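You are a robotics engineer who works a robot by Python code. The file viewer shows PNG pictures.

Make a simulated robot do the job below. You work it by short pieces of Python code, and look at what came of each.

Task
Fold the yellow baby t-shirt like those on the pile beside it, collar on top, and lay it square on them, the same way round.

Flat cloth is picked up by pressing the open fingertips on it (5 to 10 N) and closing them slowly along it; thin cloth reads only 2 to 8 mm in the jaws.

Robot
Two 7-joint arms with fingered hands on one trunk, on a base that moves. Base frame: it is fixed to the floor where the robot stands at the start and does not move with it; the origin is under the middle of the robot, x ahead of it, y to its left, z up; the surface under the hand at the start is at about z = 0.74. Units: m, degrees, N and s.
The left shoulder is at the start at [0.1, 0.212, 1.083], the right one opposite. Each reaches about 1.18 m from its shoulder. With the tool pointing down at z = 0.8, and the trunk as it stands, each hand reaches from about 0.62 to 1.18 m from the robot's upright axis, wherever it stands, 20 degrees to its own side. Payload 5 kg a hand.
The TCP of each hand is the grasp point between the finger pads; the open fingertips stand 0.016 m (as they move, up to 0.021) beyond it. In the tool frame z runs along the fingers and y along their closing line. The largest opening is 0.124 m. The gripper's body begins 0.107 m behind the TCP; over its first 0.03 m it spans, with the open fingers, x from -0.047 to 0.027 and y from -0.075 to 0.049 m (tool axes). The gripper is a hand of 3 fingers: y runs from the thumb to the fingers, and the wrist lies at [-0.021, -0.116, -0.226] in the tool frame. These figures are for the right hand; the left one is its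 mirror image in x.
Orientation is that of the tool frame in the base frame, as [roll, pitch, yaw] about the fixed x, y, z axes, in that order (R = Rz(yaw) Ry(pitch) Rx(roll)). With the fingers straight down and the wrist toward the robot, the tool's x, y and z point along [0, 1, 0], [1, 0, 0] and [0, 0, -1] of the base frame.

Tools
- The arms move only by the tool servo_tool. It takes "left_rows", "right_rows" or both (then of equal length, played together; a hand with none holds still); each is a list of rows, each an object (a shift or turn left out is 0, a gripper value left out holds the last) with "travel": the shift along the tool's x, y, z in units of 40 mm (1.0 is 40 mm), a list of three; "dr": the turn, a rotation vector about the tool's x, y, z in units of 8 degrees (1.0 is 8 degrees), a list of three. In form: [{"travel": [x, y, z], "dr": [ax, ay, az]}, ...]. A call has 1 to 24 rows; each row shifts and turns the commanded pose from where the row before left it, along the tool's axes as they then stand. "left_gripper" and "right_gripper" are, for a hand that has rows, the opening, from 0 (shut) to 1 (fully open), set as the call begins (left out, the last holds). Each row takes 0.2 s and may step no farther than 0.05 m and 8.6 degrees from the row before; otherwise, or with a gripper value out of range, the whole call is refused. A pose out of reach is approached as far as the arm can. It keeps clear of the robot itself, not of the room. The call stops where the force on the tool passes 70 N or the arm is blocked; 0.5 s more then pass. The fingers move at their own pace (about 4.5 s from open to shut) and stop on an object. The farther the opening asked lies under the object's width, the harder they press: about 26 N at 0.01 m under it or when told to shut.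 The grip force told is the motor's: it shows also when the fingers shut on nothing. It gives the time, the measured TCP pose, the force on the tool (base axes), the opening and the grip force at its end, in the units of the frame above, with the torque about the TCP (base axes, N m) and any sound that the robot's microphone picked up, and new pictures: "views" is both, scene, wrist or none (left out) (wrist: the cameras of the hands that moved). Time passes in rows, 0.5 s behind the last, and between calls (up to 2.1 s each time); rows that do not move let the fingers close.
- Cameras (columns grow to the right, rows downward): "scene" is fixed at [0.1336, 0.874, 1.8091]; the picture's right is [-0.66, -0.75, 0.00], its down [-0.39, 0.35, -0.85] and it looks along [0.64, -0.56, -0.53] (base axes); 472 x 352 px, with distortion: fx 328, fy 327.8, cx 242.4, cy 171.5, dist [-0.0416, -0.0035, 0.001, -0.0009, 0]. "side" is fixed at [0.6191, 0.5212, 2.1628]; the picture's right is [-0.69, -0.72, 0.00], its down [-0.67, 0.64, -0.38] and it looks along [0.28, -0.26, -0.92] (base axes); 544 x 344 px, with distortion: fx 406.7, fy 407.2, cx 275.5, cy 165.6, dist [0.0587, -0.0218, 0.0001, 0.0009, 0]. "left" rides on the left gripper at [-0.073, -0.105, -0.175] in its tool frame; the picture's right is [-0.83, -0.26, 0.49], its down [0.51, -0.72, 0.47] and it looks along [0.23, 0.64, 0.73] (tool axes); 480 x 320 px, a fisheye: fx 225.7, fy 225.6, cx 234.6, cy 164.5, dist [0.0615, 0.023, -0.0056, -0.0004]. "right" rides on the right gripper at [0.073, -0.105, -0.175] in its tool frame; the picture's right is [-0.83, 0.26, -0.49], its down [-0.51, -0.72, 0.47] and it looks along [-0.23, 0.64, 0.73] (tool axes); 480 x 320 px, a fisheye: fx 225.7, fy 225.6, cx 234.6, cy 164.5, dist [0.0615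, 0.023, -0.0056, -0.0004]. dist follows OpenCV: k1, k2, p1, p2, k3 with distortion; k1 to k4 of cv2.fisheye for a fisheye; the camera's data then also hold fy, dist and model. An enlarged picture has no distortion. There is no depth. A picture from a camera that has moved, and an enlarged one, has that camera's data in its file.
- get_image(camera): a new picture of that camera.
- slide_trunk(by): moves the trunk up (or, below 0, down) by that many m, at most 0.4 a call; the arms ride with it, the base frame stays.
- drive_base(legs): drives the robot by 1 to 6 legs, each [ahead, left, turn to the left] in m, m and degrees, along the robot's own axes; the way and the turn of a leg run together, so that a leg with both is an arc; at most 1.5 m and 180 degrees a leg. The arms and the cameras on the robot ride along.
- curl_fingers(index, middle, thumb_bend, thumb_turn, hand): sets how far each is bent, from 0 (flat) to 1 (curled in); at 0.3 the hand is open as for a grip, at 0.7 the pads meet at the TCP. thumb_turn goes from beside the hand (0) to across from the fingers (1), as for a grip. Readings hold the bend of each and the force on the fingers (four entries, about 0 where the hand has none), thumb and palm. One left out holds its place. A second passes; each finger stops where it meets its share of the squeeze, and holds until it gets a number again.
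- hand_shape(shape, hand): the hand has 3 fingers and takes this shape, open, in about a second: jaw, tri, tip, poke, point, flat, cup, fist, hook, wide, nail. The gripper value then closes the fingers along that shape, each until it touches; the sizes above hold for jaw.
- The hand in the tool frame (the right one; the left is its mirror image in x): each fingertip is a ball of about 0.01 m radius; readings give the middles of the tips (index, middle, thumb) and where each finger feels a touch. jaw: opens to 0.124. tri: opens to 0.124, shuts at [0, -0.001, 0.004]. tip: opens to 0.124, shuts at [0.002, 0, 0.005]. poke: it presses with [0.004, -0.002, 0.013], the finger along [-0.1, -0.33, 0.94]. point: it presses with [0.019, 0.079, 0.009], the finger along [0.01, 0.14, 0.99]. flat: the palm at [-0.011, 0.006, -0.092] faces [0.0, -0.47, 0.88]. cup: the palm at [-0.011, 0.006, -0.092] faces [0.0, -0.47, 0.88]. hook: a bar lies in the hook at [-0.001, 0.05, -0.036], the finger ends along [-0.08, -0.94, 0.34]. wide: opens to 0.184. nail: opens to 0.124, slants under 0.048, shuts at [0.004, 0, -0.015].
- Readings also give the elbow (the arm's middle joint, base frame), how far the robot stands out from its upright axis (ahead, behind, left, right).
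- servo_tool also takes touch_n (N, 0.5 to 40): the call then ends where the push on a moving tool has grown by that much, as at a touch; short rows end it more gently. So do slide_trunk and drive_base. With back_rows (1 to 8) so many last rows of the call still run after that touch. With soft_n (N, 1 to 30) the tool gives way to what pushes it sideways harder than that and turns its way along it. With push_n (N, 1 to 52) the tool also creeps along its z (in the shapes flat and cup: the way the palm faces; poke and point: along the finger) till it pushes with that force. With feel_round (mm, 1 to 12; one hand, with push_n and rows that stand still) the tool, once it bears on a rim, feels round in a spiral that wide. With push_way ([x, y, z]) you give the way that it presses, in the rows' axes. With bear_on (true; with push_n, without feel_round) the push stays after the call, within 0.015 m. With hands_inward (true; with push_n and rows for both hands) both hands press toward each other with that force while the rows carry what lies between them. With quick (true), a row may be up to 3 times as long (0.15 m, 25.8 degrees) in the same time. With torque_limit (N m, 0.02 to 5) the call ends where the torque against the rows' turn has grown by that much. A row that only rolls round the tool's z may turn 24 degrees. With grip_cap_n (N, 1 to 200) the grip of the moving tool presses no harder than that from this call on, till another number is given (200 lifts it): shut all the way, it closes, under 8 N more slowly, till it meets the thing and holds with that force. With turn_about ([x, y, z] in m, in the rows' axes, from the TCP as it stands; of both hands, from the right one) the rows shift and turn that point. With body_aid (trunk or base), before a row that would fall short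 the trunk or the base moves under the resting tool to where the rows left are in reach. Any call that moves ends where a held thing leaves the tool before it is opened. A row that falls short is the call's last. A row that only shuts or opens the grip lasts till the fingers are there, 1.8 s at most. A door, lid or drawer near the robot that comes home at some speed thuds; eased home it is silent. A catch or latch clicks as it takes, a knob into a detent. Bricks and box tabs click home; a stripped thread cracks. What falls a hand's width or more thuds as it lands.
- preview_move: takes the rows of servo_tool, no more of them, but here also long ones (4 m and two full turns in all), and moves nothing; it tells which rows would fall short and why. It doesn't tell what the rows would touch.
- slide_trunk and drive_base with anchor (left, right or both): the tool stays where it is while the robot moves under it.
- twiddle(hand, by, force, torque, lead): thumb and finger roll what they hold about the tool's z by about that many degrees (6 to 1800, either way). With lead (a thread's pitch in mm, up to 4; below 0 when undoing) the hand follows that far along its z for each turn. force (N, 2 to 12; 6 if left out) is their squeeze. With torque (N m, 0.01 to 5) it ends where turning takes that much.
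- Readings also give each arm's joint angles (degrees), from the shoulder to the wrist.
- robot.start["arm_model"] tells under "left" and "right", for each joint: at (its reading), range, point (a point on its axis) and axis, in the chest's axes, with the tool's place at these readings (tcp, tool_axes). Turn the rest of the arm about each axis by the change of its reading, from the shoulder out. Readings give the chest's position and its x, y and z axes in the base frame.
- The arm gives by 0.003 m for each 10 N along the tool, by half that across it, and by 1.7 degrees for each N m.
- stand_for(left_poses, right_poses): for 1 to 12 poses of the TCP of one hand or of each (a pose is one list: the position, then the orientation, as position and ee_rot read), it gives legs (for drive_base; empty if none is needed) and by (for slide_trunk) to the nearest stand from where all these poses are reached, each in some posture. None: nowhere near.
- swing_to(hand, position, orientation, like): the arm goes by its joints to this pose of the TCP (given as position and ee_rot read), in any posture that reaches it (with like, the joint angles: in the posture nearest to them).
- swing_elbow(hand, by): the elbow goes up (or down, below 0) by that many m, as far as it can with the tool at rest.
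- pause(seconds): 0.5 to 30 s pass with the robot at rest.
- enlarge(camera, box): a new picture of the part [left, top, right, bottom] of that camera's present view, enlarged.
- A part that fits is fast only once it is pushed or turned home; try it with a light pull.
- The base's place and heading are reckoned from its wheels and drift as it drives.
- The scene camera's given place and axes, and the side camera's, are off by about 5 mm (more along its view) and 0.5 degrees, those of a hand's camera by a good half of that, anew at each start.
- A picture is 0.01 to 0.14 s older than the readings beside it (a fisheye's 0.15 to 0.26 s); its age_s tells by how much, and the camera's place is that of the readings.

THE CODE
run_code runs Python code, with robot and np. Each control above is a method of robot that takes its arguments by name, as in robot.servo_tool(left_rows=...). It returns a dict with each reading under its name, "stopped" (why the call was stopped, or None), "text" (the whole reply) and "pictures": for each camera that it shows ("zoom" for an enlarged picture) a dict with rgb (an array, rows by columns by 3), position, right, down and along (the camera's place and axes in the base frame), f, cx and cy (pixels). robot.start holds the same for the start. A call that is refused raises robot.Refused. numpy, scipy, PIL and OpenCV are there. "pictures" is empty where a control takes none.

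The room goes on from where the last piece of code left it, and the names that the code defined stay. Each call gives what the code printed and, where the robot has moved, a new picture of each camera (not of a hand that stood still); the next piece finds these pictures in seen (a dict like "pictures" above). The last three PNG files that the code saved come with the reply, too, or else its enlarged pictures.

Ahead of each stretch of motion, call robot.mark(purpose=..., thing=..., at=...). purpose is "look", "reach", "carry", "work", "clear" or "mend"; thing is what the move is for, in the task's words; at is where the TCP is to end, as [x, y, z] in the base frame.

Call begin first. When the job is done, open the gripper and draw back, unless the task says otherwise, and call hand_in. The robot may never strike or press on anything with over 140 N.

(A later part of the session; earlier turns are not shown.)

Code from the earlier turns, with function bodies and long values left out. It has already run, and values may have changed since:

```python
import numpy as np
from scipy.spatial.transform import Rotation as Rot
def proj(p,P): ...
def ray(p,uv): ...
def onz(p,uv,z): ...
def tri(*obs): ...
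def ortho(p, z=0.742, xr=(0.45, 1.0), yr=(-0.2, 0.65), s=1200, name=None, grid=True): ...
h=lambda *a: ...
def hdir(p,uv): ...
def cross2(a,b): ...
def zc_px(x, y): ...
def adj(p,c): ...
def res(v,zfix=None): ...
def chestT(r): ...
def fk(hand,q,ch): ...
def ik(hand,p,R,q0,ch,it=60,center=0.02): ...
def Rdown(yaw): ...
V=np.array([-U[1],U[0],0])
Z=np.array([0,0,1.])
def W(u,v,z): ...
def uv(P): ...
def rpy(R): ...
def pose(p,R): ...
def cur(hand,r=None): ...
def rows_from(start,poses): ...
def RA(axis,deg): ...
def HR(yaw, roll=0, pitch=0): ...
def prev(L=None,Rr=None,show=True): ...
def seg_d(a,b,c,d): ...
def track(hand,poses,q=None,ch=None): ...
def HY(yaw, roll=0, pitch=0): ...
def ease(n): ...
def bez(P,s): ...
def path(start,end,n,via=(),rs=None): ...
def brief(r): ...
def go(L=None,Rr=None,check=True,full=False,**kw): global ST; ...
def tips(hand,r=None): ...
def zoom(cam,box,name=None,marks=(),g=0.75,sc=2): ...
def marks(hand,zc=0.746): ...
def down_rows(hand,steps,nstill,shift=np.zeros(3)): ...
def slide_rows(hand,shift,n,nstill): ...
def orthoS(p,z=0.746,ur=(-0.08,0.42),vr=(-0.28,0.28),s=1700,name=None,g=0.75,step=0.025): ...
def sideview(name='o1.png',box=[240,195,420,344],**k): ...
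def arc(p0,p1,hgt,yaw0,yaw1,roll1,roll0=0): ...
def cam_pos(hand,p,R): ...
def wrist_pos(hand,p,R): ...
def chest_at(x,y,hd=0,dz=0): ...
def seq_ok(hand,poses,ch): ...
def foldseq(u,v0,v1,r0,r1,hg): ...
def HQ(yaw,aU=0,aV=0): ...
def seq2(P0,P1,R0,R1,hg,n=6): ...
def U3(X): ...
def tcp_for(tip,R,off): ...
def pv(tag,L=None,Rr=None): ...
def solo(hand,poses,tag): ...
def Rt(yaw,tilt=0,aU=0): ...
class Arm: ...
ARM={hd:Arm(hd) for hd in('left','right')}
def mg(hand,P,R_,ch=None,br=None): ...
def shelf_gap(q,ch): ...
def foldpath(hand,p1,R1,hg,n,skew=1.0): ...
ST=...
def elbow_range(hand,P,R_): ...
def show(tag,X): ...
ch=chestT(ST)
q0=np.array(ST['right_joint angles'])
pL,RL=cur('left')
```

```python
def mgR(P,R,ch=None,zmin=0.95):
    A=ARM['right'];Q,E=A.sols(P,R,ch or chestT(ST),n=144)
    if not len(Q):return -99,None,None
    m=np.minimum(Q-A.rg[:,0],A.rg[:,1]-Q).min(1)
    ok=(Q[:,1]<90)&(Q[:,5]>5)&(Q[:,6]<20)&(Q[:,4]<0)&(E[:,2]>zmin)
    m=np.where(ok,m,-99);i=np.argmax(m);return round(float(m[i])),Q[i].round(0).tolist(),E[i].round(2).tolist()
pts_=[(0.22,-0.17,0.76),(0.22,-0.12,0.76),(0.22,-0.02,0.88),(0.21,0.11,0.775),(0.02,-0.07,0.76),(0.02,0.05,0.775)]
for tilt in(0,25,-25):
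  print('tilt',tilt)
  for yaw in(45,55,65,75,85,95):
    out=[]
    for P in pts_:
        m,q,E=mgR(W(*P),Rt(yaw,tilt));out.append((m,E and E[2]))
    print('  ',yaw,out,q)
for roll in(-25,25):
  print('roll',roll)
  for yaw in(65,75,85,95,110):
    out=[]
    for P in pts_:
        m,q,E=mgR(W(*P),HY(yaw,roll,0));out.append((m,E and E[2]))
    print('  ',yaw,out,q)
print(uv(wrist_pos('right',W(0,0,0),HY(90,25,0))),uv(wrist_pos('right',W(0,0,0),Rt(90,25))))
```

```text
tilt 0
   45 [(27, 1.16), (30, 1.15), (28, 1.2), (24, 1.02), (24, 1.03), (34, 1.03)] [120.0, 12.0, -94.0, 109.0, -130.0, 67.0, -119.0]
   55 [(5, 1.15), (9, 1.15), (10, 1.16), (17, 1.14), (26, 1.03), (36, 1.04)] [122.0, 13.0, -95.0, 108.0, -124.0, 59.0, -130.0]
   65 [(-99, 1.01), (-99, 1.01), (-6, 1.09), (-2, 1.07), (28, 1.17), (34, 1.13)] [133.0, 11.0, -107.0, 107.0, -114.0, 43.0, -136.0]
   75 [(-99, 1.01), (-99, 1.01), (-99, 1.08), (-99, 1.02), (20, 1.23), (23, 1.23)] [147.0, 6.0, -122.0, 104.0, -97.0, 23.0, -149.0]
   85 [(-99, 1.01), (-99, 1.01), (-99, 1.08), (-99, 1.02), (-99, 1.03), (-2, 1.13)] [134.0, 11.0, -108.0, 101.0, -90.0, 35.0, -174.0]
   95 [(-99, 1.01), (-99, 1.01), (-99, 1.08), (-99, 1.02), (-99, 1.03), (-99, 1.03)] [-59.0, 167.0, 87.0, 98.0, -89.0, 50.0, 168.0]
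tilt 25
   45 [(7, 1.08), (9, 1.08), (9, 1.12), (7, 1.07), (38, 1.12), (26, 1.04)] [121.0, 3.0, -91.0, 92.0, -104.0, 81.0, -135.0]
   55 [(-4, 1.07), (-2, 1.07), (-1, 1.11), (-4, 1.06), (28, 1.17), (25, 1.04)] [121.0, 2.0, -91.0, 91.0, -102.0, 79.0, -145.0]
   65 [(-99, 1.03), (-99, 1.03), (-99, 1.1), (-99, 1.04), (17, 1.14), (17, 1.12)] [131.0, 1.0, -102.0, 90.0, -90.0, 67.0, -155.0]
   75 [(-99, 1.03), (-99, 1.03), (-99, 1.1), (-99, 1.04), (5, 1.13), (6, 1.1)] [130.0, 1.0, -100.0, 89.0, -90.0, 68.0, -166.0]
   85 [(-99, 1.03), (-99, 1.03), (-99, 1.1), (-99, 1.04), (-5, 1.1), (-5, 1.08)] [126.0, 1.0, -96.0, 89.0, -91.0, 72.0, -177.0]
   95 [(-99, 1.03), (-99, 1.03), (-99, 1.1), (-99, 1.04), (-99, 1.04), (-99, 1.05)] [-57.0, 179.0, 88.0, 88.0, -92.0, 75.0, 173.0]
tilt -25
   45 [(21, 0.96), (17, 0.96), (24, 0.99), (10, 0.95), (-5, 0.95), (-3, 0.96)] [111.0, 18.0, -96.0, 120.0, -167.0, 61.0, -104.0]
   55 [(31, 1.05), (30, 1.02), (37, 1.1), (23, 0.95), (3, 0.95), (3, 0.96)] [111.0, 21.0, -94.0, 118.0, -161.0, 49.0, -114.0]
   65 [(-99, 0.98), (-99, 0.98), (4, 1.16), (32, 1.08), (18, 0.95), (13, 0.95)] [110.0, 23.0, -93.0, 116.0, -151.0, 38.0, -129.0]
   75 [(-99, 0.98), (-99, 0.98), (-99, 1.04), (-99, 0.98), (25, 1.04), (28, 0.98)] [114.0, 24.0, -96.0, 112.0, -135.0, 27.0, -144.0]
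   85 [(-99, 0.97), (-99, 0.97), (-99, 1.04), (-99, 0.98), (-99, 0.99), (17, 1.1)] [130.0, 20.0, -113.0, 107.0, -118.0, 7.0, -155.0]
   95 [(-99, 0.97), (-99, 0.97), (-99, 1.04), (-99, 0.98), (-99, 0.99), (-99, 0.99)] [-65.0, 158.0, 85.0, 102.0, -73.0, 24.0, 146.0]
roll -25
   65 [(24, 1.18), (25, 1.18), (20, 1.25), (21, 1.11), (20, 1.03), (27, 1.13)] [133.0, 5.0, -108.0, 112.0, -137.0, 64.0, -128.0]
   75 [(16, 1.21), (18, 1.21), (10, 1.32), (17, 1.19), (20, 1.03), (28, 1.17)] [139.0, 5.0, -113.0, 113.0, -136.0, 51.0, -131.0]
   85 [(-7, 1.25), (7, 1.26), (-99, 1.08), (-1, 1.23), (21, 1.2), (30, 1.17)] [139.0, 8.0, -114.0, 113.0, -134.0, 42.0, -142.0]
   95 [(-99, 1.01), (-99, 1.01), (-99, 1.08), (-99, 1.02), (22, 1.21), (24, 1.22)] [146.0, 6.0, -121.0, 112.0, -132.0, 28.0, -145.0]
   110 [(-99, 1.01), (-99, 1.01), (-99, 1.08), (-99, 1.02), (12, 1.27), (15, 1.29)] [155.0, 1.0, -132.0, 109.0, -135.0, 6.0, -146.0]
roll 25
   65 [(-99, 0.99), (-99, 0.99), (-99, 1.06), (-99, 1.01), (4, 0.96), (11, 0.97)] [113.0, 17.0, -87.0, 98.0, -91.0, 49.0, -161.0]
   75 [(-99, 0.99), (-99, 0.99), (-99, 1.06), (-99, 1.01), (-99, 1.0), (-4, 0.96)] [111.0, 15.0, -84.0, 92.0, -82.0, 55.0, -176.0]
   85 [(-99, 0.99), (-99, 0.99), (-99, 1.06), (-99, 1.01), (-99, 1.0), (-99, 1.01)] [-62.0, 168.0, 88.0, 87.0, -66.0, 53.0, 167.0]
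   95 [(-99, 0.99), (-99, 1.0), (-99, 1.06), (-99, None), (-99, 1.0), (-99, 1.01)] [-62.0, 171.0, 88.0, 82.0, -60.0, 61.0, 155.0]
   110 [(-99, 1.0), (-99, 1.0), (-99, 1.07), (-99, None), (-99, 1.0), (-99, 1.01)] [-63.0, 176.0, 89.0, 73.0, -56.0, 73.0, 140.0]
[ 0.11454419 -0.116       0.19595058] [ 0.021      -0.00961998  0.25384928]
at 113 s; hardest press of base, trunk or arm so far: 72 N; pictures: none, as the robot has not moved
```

```python
def mgR2(P,R,ch=None,zmin=0.95):
    A=ARM['right'];Q,E=A.sols(P,R,ch or chestT(ST),n=144)
    if not len(Q):return -99,None,None
    m=np.minimum(Q-A.rg[:,0],A.rg[:,1]-Q).min(1)
    ok=(Q[:,1]<90)&(Q[:,5]>20)&(Q[:,6]>20)&(Q[:,4]<0)&(E[:,2]>zmin)
    m=np.where(ok,m,-99);i=np.argmax(m);return round(float(m[i])),Q[i].round(0).tolist(),E[i].round(2).tolist()
for tilt in (0,25):
  for yaw in(60,70,80,95,110,125):
    print(tilt,yaw,[mgR2(W(*P),Rt(yaw,tilt))[:2] for P in [pts_[0],pts_[3]]],mgR2(W(*pts_[2]),Rt(yaw,tilt))[0])
m,q1,E=mgR2(W(0.215,-0.18,0.85),Rt(85));q1=np.array(q1);print(m,q1,E)
for s in np.linspace(0,1,11):
    q=q0+(q1-q0)*s;p,R,pts,ax=fk('right',q,ch)
    print(round(s,1),'tcp',uv(p).round(3),'x',p[0].round(2),'cam',uv(cam_pos('right',p,R)).round(2),'z',R[:,2].round(2),'elb',pts[3].round(2),'j7 axis',(R.T@ax[6]).round(2))
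```

```text
0 60 [(-2, [146.0, 22.0, -131.0, 92.0, -66.0, 21.0, 174.0]), (-99, [-60.0, 178.0, 90.0, 71.0, -104.0, 51.0, -167.0])] 9
0 70 [(20, [142.0, 24.0, -126.0, 88.0, -55.0, 27.0, 152.0]), (14, [144.0, -8.0, -131.0, 68.0, -37.0, 24.0, 158.0])] 17
0 80 [(31, [135.0, 26.0, -115.0, 85.0, -56.0, 38.0, 141.0]), (20, [134.0, -3.0, -115.0, 63.0, -53.0, 37.0, 152.0])] 25
0 95 [(46, [123.0, 26.0, -97.0, 78.0, -61.0, 56.0, 126.0]), (20, [120.0, -3.0, -90.0, 55.0, -70.0, 58.0, 136.0])] 35
0 110 [(46, [120.0, 23.0, -91.0, 71.0, -60.0, 68.0, 111.0]), (15, [120.0, -8.0, -89.0, 44.0, -63.0, 68.0, 115.0])] 31
0 125 [(41, [126.0, 18.0, -103.0, 64.0, -46.0, 74.0, 92.0]), (7, [120.0, -16.0, -90.0, 28.0, -57.0, 81.0, 95.0])] 26
25 60 [(6, [150.0, 6.0, -139.0, 77.0, -46.0, 44.0, 166.0]), (1, [106.0, -21.0, -50.0, 42.0, -137.0, 91.0, 171.0])] 7
25 70 [(14, [146.0, 9.0, -133.0, 76.0, -52.0, 48.0, 158.0]), (6, [128.0, -17.0, -105.0, 40.0, -75.0, 70.0, 166.0])] 14
25 80 [(21, [142.0, 11.0, -126.0, 76.0, -57.0, 53.0, 150.0]), (6, [122.0, -17.0, -90.0, 38.0, -89.0, 77.0, 156.0])] 19
25 95 [(33, [134.0, 15.0, -112.0, 75.0, -69.0, 64.0, 139.0]), (4, [122.0, -19.0, -89.0, 36.0, -86.0, 79.0, 139.0])] 23
25 110 [(39, [125.0, 16.0, -97.0, 74.0, -79.0, 75.0, 126.0]), (3, [122.0, -20.0, -89.0, 33.0, -84.0, 81.0, 123.0])] 22
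25 125 [(38, [127.0, 15.0, -100.0, 73.0, -75.0, 76.0, 111.0]), (1, [122.0, -22.0, -89.0, 31.0, -83.0, 84.0, 107.0])] 21
33 [ 136.   29. -105.   85.  -57.   50.  139.] [0.46, -0.34, 1.14]
0.0 tcp [ 0.14  -0.191  0.871] x 0.64 cam [ 0.01 -0.19  1.05] z [ 0.   -0.01 -1.  ] elb [ 0.44 -0.4   1.1 ] j7 axis [0.  0.6 0.8]
0.1 tcp [ 0.141 -0.165  0.872] x 0.64 cam [ 0.06 -0.17  1.07] z [-0.21  0.27 -0.94] elb [ 0.44 -0.4   1.1 ] j7 axis [0.  0.6 0.8]
0.2 tcp [ 0.154 -0.144  0.878] x 0.65 cam [ 0.12 -0.17  1.09] z [-0.26  0.55 -0.79] elb [ 0.45 -0.39  1.11] j7 axis [0.  0.6 0.8]
0.3 tcp [ 0.177 -0.133  0.885] x 0.67 cam [ 0.18 -0.19  1.09] z [-0.15  0.78 -0.61] elb [ 0.45 -0.38  1.11] j7 axis [0.  0.6 0.8]
0.4 tcp [ 0.206 -0.133  0.886] x 0.7 cam [ 0.23 -0.23  1.08] z [ 0.08  0.88 -0.47] elb [ 0.45 -0.38  1.12] j7 axis [0.  0.6 0.8]
0.5 tcp [ 0.231 -0.144  0.881] x 0.73 cam [ 0.25 -0.28  1.05] z [ 0.36  0.83 -0.42] elb [ 0.45 -0.37  1.12] j7 axis [0.  0.6 0.8]
0.6 tcp [ 0.247 -0.161  0.871] x 0.74 cam [ 0.24 -0.32  1.02] z [ 0.58  0.66 -0.48] elb [ 0.46 -0.36  1.13] j7 axis [0.  0.6 0.8]
0.7 tcp [ 0.251 -0.178  0.858] x 0.75 cam [ 0.21 -0.34  0.99] z [ 0.67  0.41 -0.62] elb [ 0.46 -0.36  1.13] j7 axis [0.  0.6 0.8]
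0.8 tcp [ 0.242 -0.188  0.848] x 0.74 cam [ 0.17 -0.34  0.99] z [ 0.58  0.17 -0.8 ] elb [ 0.46 -0.35  1.14] j7 axis [0.  0.6 0.8]
0.9 tcp [ 0.228 -0.188  0.846] x 0.73 cam [ 0.14 -0.31  1.  ] z [ 0.33  0.02 -0.94] elb [ 0.46 -0.34  1.14] j7 axis [0.  0.6 0.8]
1.0 tcp [ 0.215 -0.176  0.854] x 0.71 cam [ 0.13 -0.28  1.03] z [ 0.  0. -1.] elb [ 0.47 -0.34  1.15] j7 axis [0.  0.6 0.8]
at 113 s; hardest press of base, trunk or arm so far: 72 N; pictures: none, as the robot has not moved
```

```python
P1=W(0.226,-0.172,0.825);R1=Rt(85)
m,q1,E=mgR2(P1,R1);print(m,q1,E)
robot.mark(purpose='reach',thing="the yellow t-shirt's right sleeve",at=W(0.228,-0.171,0.76).tolist())
try:
    r=robot.swing_to(hand='right',position=P1.tolist(),orientation=Rot.from_matrix(R1).as_euler('xyz',degrees=True).tolist(),like=q1);ST=r;brief(r);print(r['text'].split('\n')[-3:])
except robot.Refused as e:print('refused',e)
```

```text
35 [135.0, 27.0, -108.0, 82.0, -55.0, 48.0, 136.0] [0.47, -0.32, 1.14]
t 120.4 stopped None
left uvz [0.0597 0.0293 0.8099] rpy [-179.8, -0.1, 38.2] F [-0.2, -0.1, -0.4] w 0.0397 g 0.0 ff [0.0, 0.1, 0.0, 0.0, 0.0, 0.0]
    tips [[-0.0082, 0.0286, 0.0055], [0.015, 0.0293, 0.0041], [0.0001, -0.0307, 0.0028]] q [-38.1, 109.7, 65.6, 119.8, 95.7, -42.6, -10.0] elb [0.159, 0.7098, 1.12]
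right uvz [ 0.2263 -0.1719  0.825 ] rpy [179.9, 0.4, 178.1] F [0.0, -0.2, 0.0] w 0.0365 g 0.1 ff [0.0, 0.0, 0.0, 0.0, 0.1, 0.1]
    tips [[0.008, 0.0278, 0.0056], [-0.0165, 0.0281, 0.0054], [0.0005, -0.0299, 0.0039]] q [135.2, 27.3, -107.9, 82.7, -55.2, 47.3, 136.3] elb [0.471, -0.3252, 1.14]
['chest axes: [[0.8042, 0.0494, -0.5923], [-0.0613, 0.9981, 0.0], [0.5912, 0.0363, 0.8057]]', 'hardest press of base, trunk or arm so far: 72 N', 'stops so far: 1']
at 120 s; hardest press of base, trunk or arm so far: 72 N; pictures: scene, right, side
```

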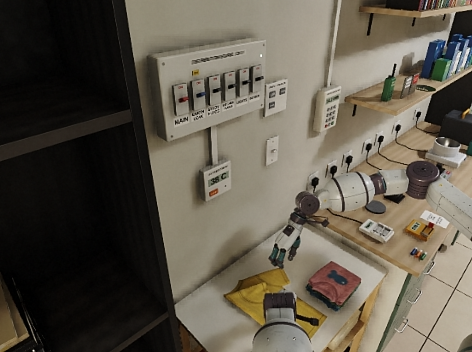

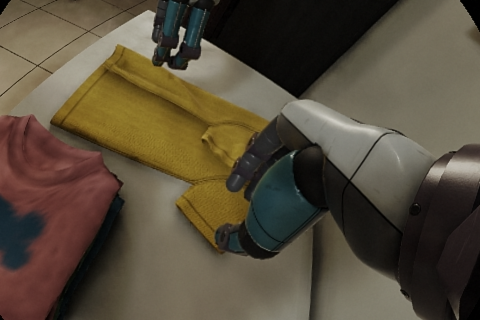

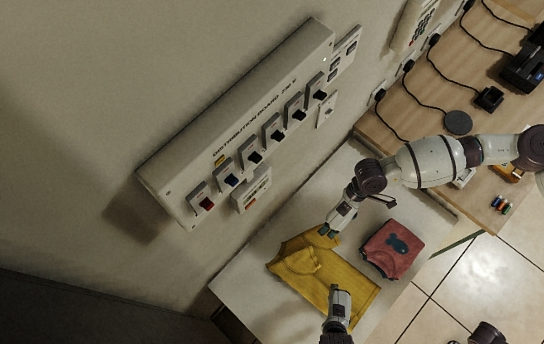

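```python
pr=zoom('right',[150,130,290,270],'z1.png',sc=2,g=0.6)
orthoS(robot.get_image(camera='right')['pictures']['right'],z=0.746,name='o2.png',g=0.6)
p=sideview()
```

```text
at 120 s; hardest press of base, trunk or arm so far: 72 N; pictures: z1.png, o2.png, o1.png
```

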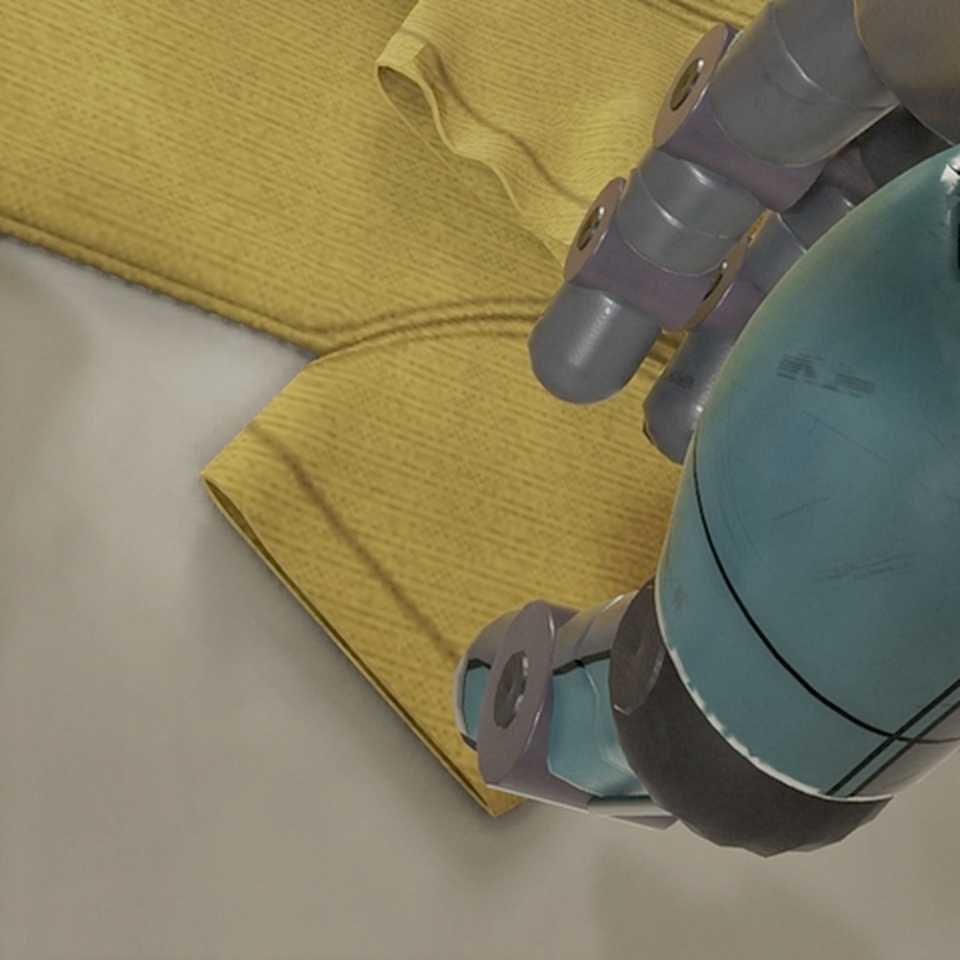

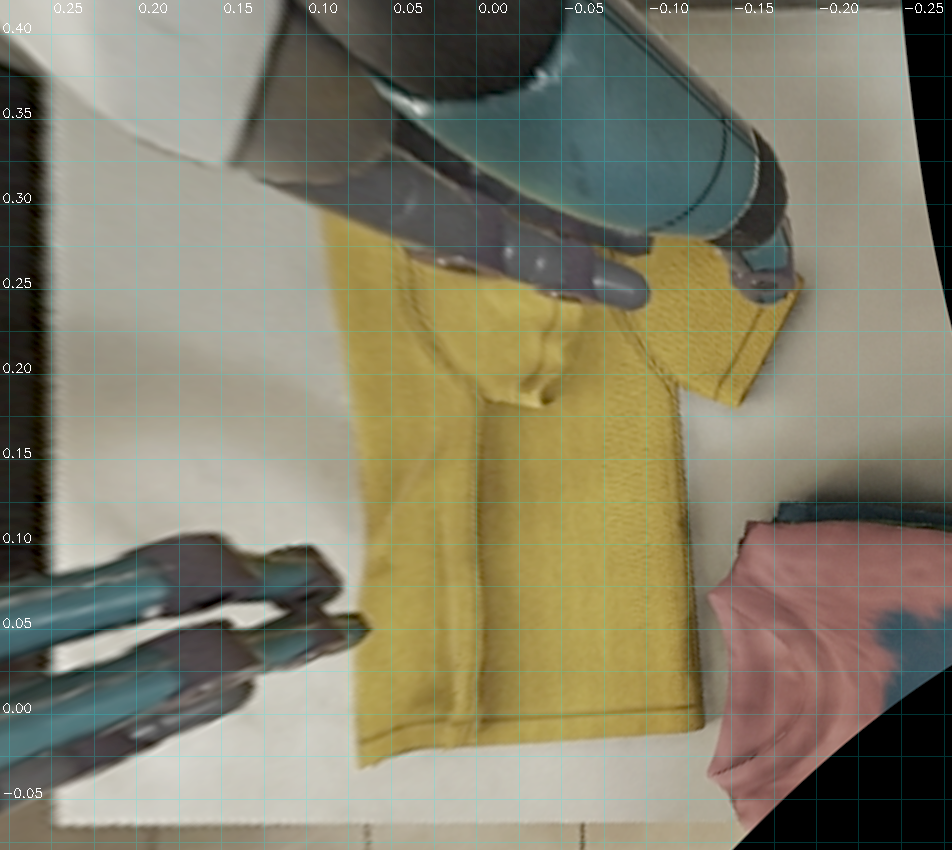

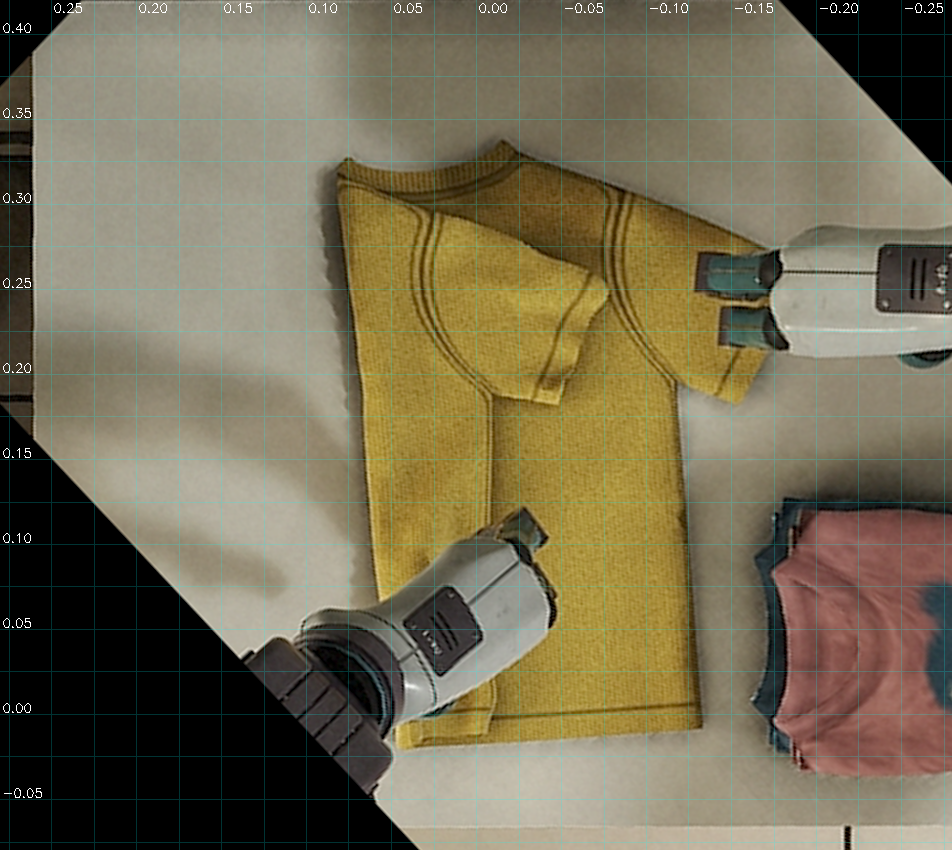

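```python
PL=W(0.151,0.016,0.792);RL=Rt(4);PR=W(0.229,-0.163,0.788);RR=Rt(85)
n=14
L=path(cur('left'),(PL,RL),n,via=[W(0.11,0.018,0.812)])
Rr=path(cur('right'),(PR,RR),n,via=[W(0.229,-0.163,0.81)])
robot.mark(purpose='reach',thing="the yellow t-shirt's left flap and right sleeve",at=W(0.151,0.02,0.763).tolist())
r=go(L,Rr,left_gripper=1.0,right_gripper=0.3,views='none')
orthoS(robot.get_image(camera='left')['pictures']['left'],z=0.75,name='o2.png',g=0.75)
print([uv(t).round(3) for t in tips('left')],[uv(t).round(3) for t in tips('right')])
p=sideview()
```

```text
t 123.6 stopped None
left uvz [0.1512 0.0159 0.7917] rpy [179.9, 0.2, 96.9] F [-0.3, -0.1, -0.3] w 0.1223 g 0.0 ff [0.0, 0.0, 0.0, 0.0, 0.0, 0.1]
    tips [[-0.0092, 0.0707, 0.0042], [0.0158, 0.0708, 0.0052], [-0.0009, -0.0726, 0.0015]] q [-42.3, 122.3, 67.5, 118.8, 51.9, -62.7, 77.3] elb [0.2539, 0.6629, 1.1259]
right uvz [ 0.2286 -0.1636  0.7882] rpy [-180.0, -0.1, 178.1] F [-0.3, -0.1, 0.3] w 0.0365 g 0.1 ff [0.0, 0.0, 0.0, 0.0, 0.0, 0.0]
    tips [[0.008, 0.0278, 0.0056], [-0.0165, 0.0281, 0.0054], [0.0005, -0.0299, 0.0039]] q [132.0, 26.0, -107.7, 81.0, -56.5, 46.2, 135.6] elb [0.477, -0.3139, 1.116]
  > stops so far: 1
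[array([0.222, 0.012, 0.788]), array([0.221, 0.036, 0.787]), array([0.079, 0.01 , 0.79 ])] [array([ 0.223, -0.135,  0.783]), array([ 0.247, -0.137,  0.783]), array([ 0.225, -0.193,  0.784])]
at 124 s; hardest press of base, trunk or arm so far: 72 N; pictures: scene, right, left, side, o2.png, o1.png
```

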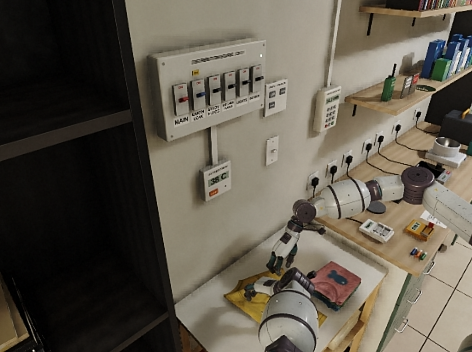

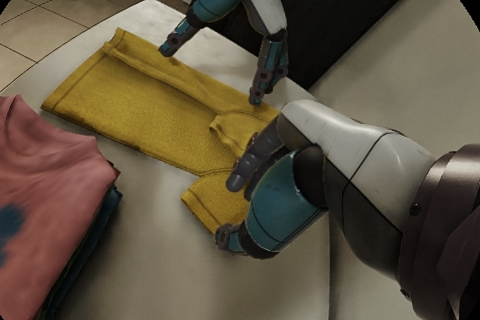

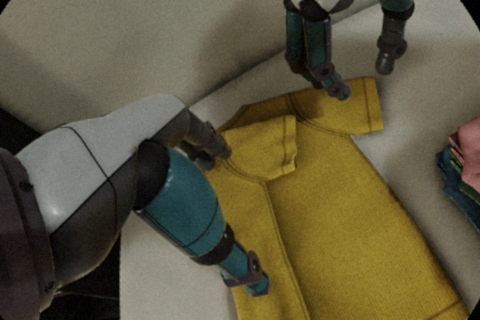

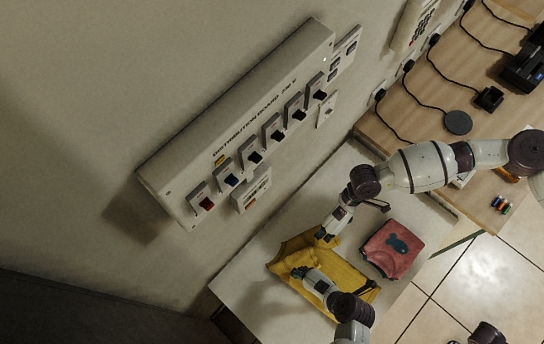

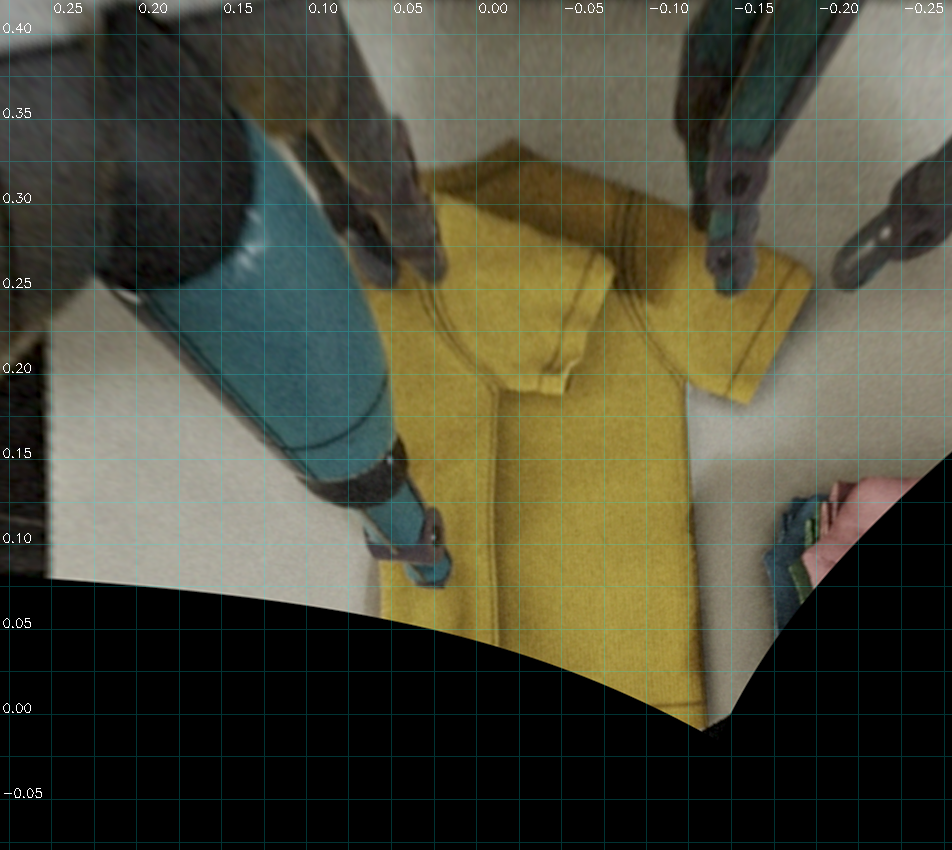

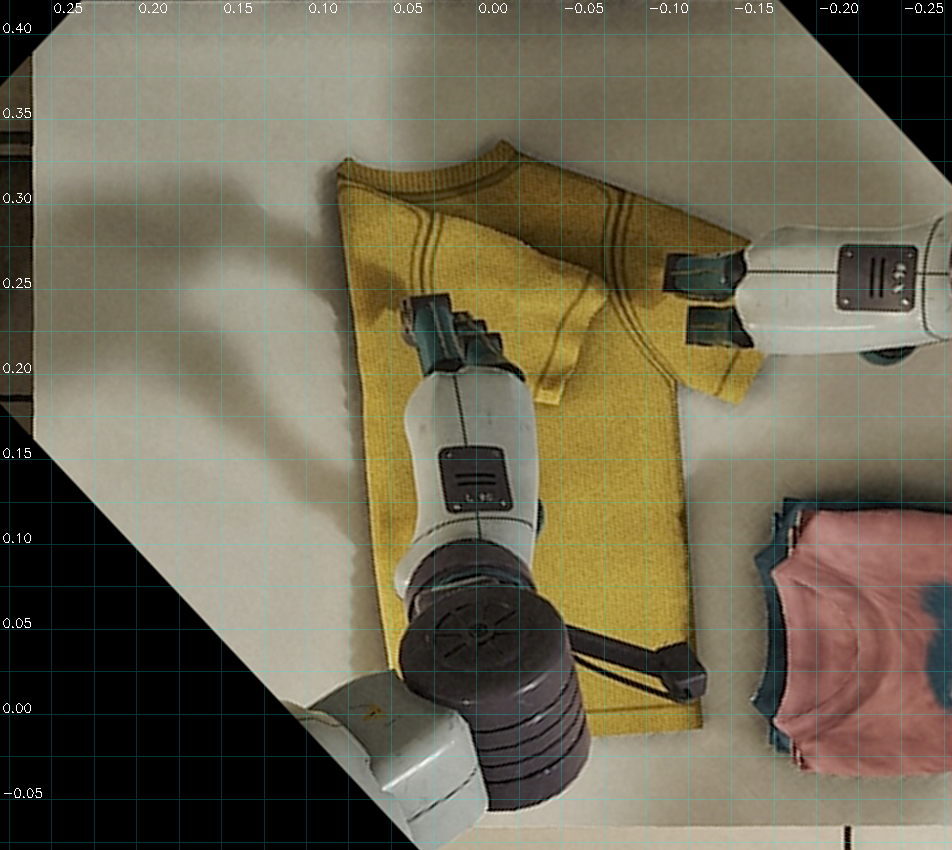

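```python
pL,RL0=cur('left')
L=[(pL+V*0.006*(i+1)/3-Z*c,Rt(4,-1.3*(i+1)/3)) for i,c in enumerate([.005,.012,.018])];L+=[L[-1]]*8
Rr=down_rows('right',[.005,.007,.005],8)
robot.mark(purpose='reach',thing="the yellow t-shirt's left flap and right sleeve",at=W(0.229,-0.163,0.759).tolist())
r=go(L,Rr,push_n=6,views='none')
pr=zoom('right',[150,130,290,270],'z1.png',sc=2,g=0.6)
pl=zoom('left',[150,70,400,320],'z2.png',sc=2,g=0.7)
```

```text
t 126.0 stopped None
left uvz [0.1509 0.0219 0.7591] rpy [178.8, -0.1, 96.9] F [-0.1, 0.7, 5.4] w 0.1183 g 0.1 ff [0.1, 0.0, 0.0, 0.1, 0.0, 0.1]
    tips [[-0.0092, 0.0707, 0.0042], [0.0164, 0.0721, 0.0045], [0.0001, -0.0731, 0.0013]] q [-44.7, 122.3, 65.6, 118.5, 46.7, -60.6, 79.9] elb [0.255, 0.6631, 1.1129]
right uvz [ 0.2285 -0.1627  0.7592] rpy [179.8, -0.2, 178.0] F [0.3, -0.4, 5.7] w 0.0381 g 0.2 ff [0.0, 0.0, 0.0, 0.0, 0.0, 0.1]
    tips [[0.0095, 0.0285, 0.0049], [-0.0164, 0.0282, 0.0048], [0.0005, -0.0299, 0.0039]] q [129.8, 25.5, -107.9, 80.0, -57.1, 44.8, 134.5] elb [0.479, -0.3109, 1.099]
  > stops so far: 1
at 126 s; hardest press of base, trunk or arm so far: 72 N; pictures: scene, right, left, side, z1.png, z2.png
```

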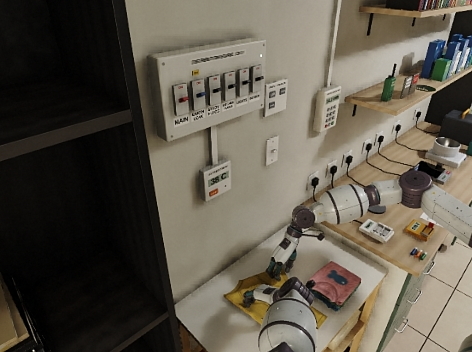

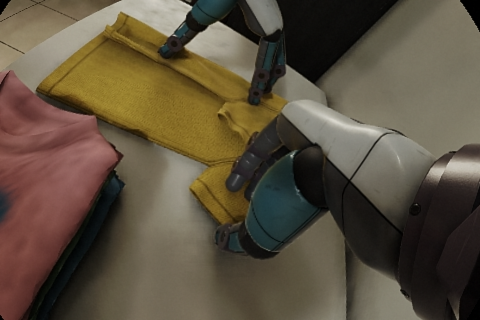

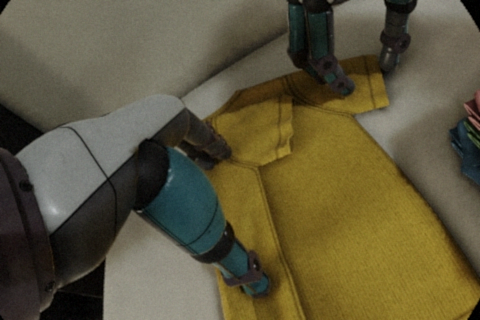

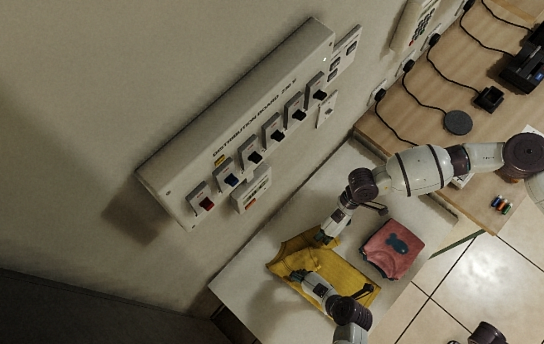

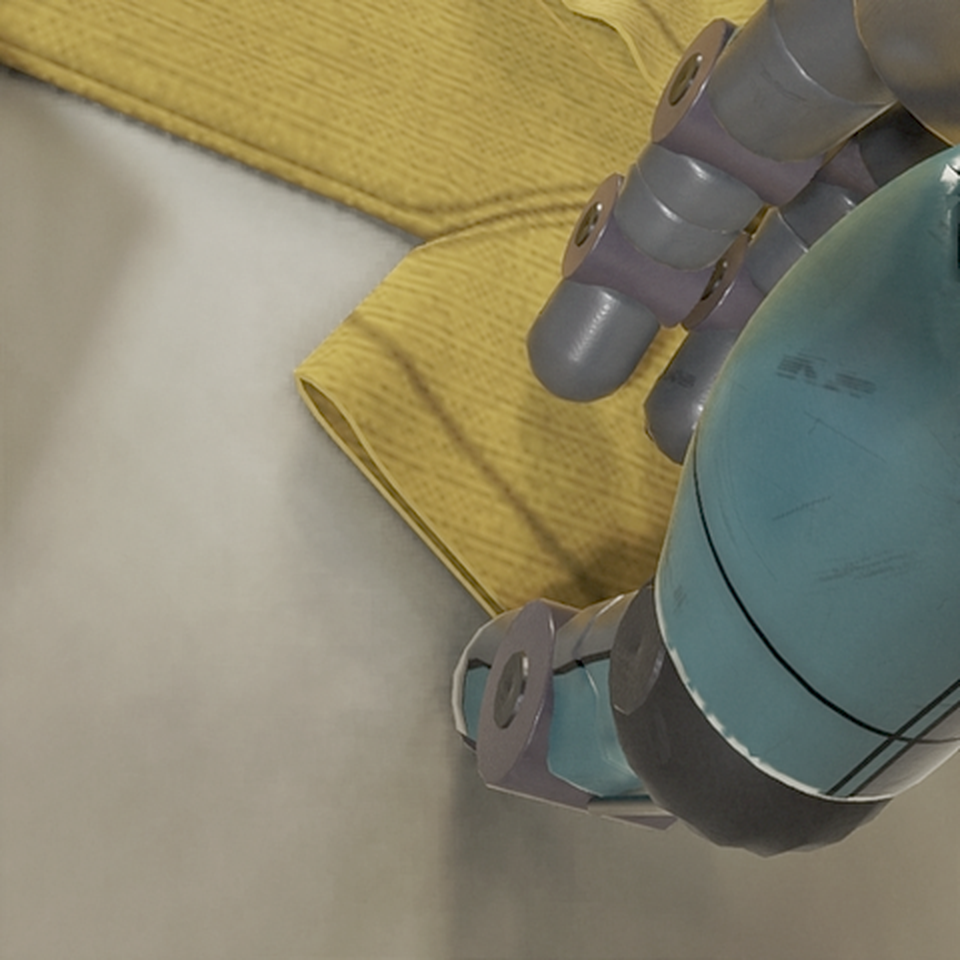

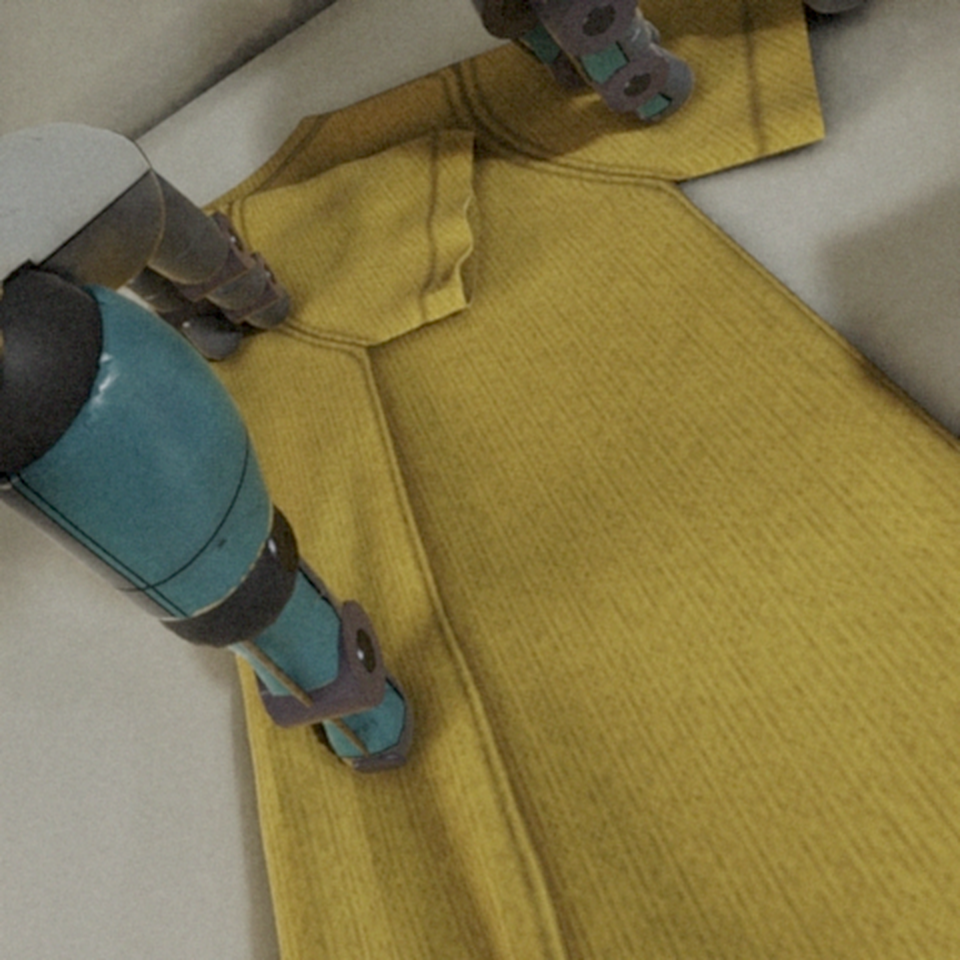

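```python
robot.mark(purpose='work',thing="the yellow t-shirt's right sleeve",at=W(0.23,-0.15,0.759).tolist())
r=go(None,slide_rows('right',cur('right')[1][:,1]*0.012,7,4),right_gripper=0.0,push_n=6,views='none')
pr=zoom('right',[150,130,290,270],'z1.png',sc=2,g=0.6)
pl=zoom('left',[240,10,420,190],'z2.png',sc=2,g=0.7)
```

```text
t 128.7 stopped None
left uvz [0.1506 0.0217 0.7583] rpy [178.4, -0.1, 96.9] F [0.0, -0.3, 3.6] w 0.1202 g 0.1 ff [0.0, 0.0, 0.0, 0.1, 0.0, 0.0]
    tips [[-0.0092, 0.0707, 0.0042], [0.0164, 0.0721, 0.0045], [0.001, -0.0779, -0.0009]] q [-44.8, 122.2, 65.6, 118.7, 46.0, -60.6, 80.3] elb [0.254, 0.6631, 1.1119]
right uvz [ 0.2287 -0.1512  0.7602] rpy [-180.0, -0.3, 178.1] F [-1.5, 0.0, 6.0] w 0.0 g 26.1 ff [0.1, 0.0, 0.0, 0.1, 0.0, 0.0]
    tips [[0.008, 0.0071, 0.0059], [-0.0145, 0.0054, 0.005], [-0.0011, -0.0083, 0.0055]] q [129.9, 24.3, -108.0, 79.3, -57.2, 44.8, 135.2] elb [0.4821, -0.3009, 1.0999]
  > stops so far: 1
at 129 s; hardest press of base, trunk or arm so far: 72 N; pictures: scene, right, side, z1.png, z2.png
```

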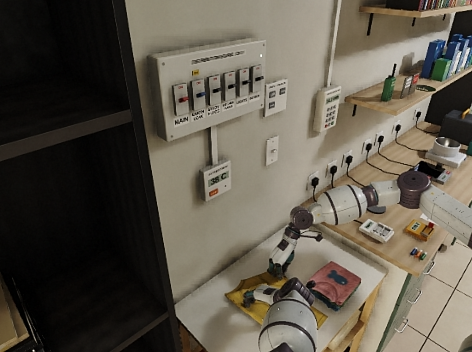

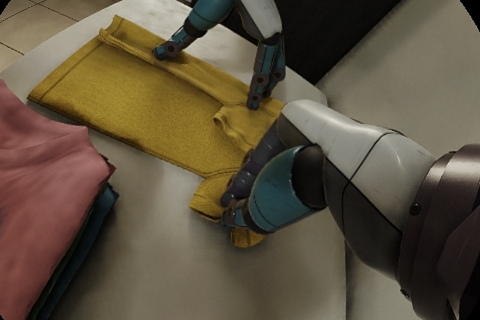

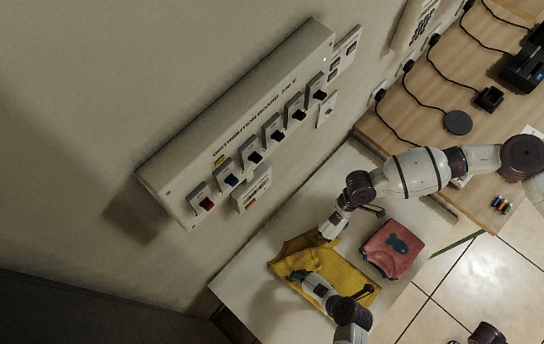

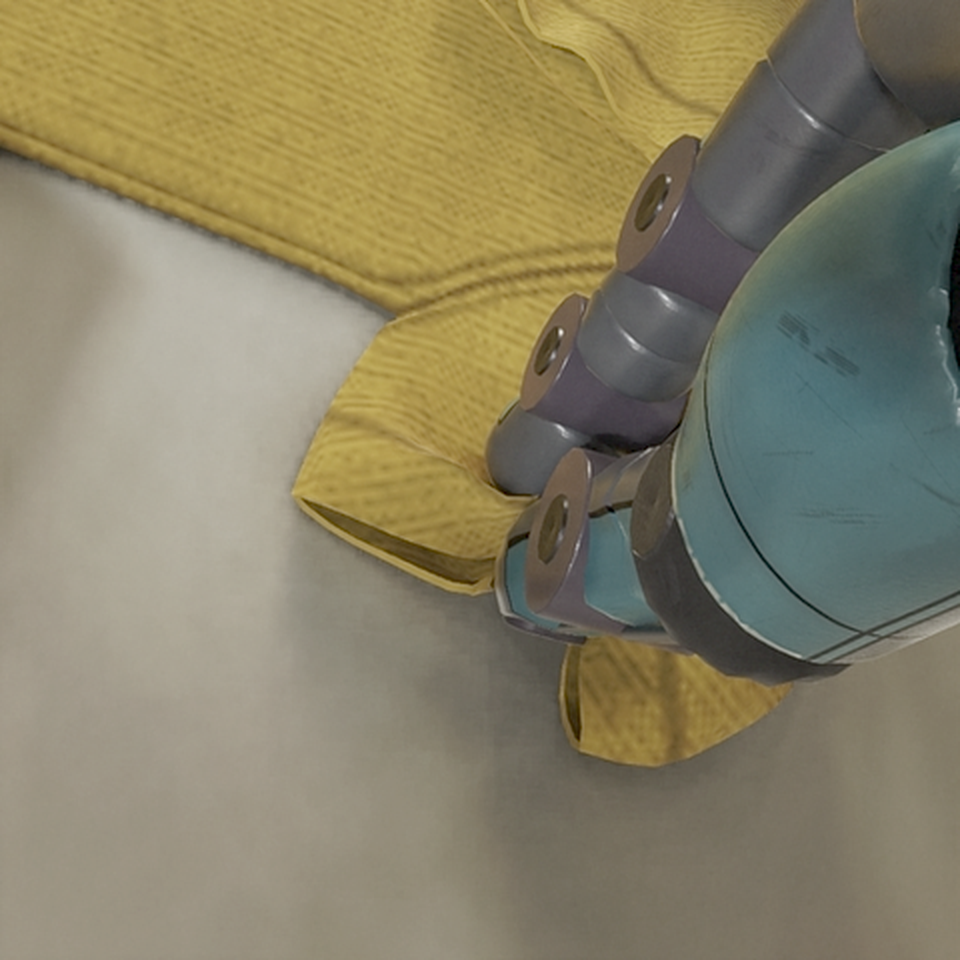

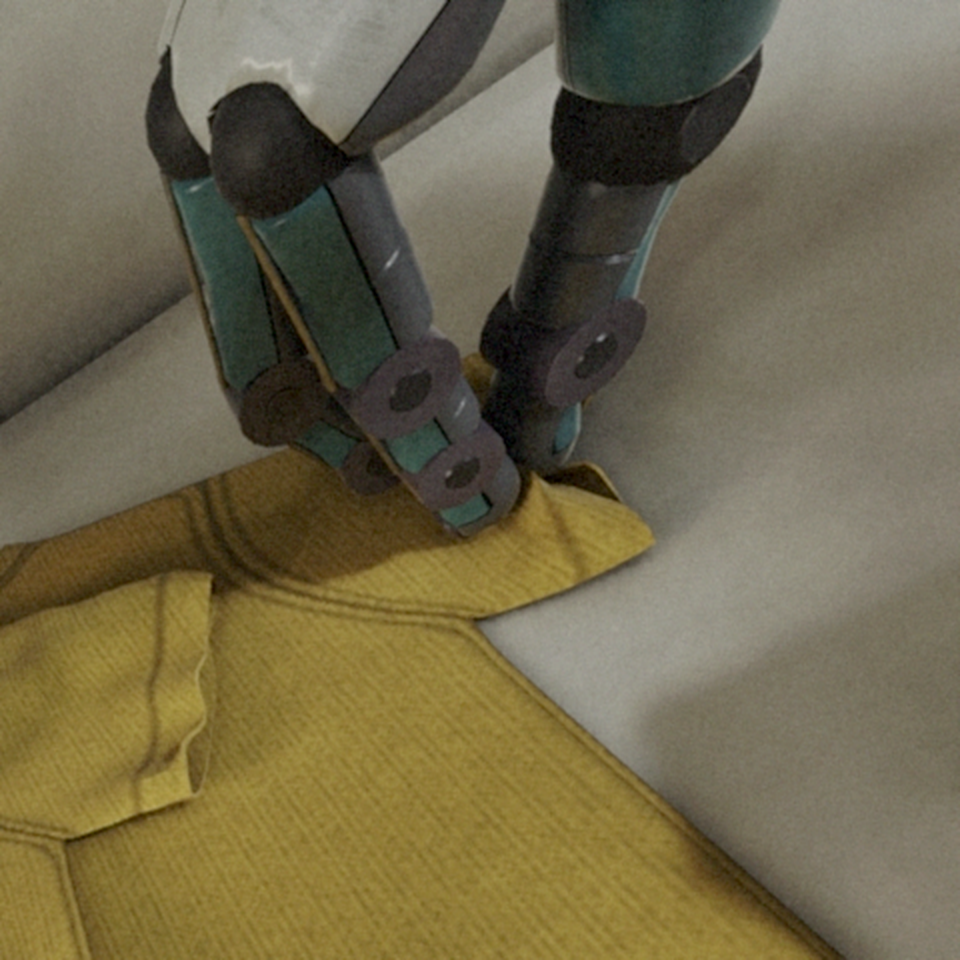

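```python
pL,RL0=cur('left');pR,RR0=cur('right')
n=12
L=path((pL,RL0),(pL+V*0.066,RA(Z,-4.5)@RL0),n)
Rr=path((pR,RR0),(pR+V*0.030,RA(Z,-4.5)@RR0),n)
robot.mark(purpose='work',thing="the yellow t-shirt's left fold",at=(pL+V*0.066).tolist())
r=go(L,Rr,push_n=3,views='none')
orthoS(robot.get_image(camera='left')['pictures']['left'],z=0.75,name='o2.png',g=0.75)
pr=zoom('right',[10,0,300,260],'z1.png',sc=2,g=0.6)
p=sideview()
```

```text
t 131.9 stopped None
left uvz [0.1504 0.0866 0.7589] rpy [178.6, -0.3, 92.3] F [-0.6, -1.8, 4.2] w 0.1202 g 0.0 ff [0.0, 0.0, 0.1, 0.1, 0.1, 0.1]
    tips [[-0.0092, 0.0707, 0.0042], [0.0149, 0.0721, 0.0039], [0.0001, -0.0749, 0.0008]] q [-42.1, 115.3, 62.6, 116.8, 49.6, -52.5, 67.9] elb [0.203, 0.6917, 1.1141]
right uvz [ 0.229  -0.122   0.7605] rpy [-180.0, -0.1, 173.7] F [-0.2, 0.5, 3.1] w 0.0 g 26.2 ff [0.0, 0.0, 0.0, 0.0, 0.0, 0.1]
    tips [[0.0067, 0.0067, 0.0059], [-0.0145, 0.0054, 0.005], [-0.0011, -0.0083, 0.0055]] q [131.4, 21.7, -110.3, 79.9, -59.4, 40.5, 143.1] elb [0.4871, -0.2809, 1.1111]
  > stops so far: 1
at 133 s; hardest press of base, trunk or arm so far: 72 N; pictures: scene, right, left, side, o2.png, z1.png, o1.png
```

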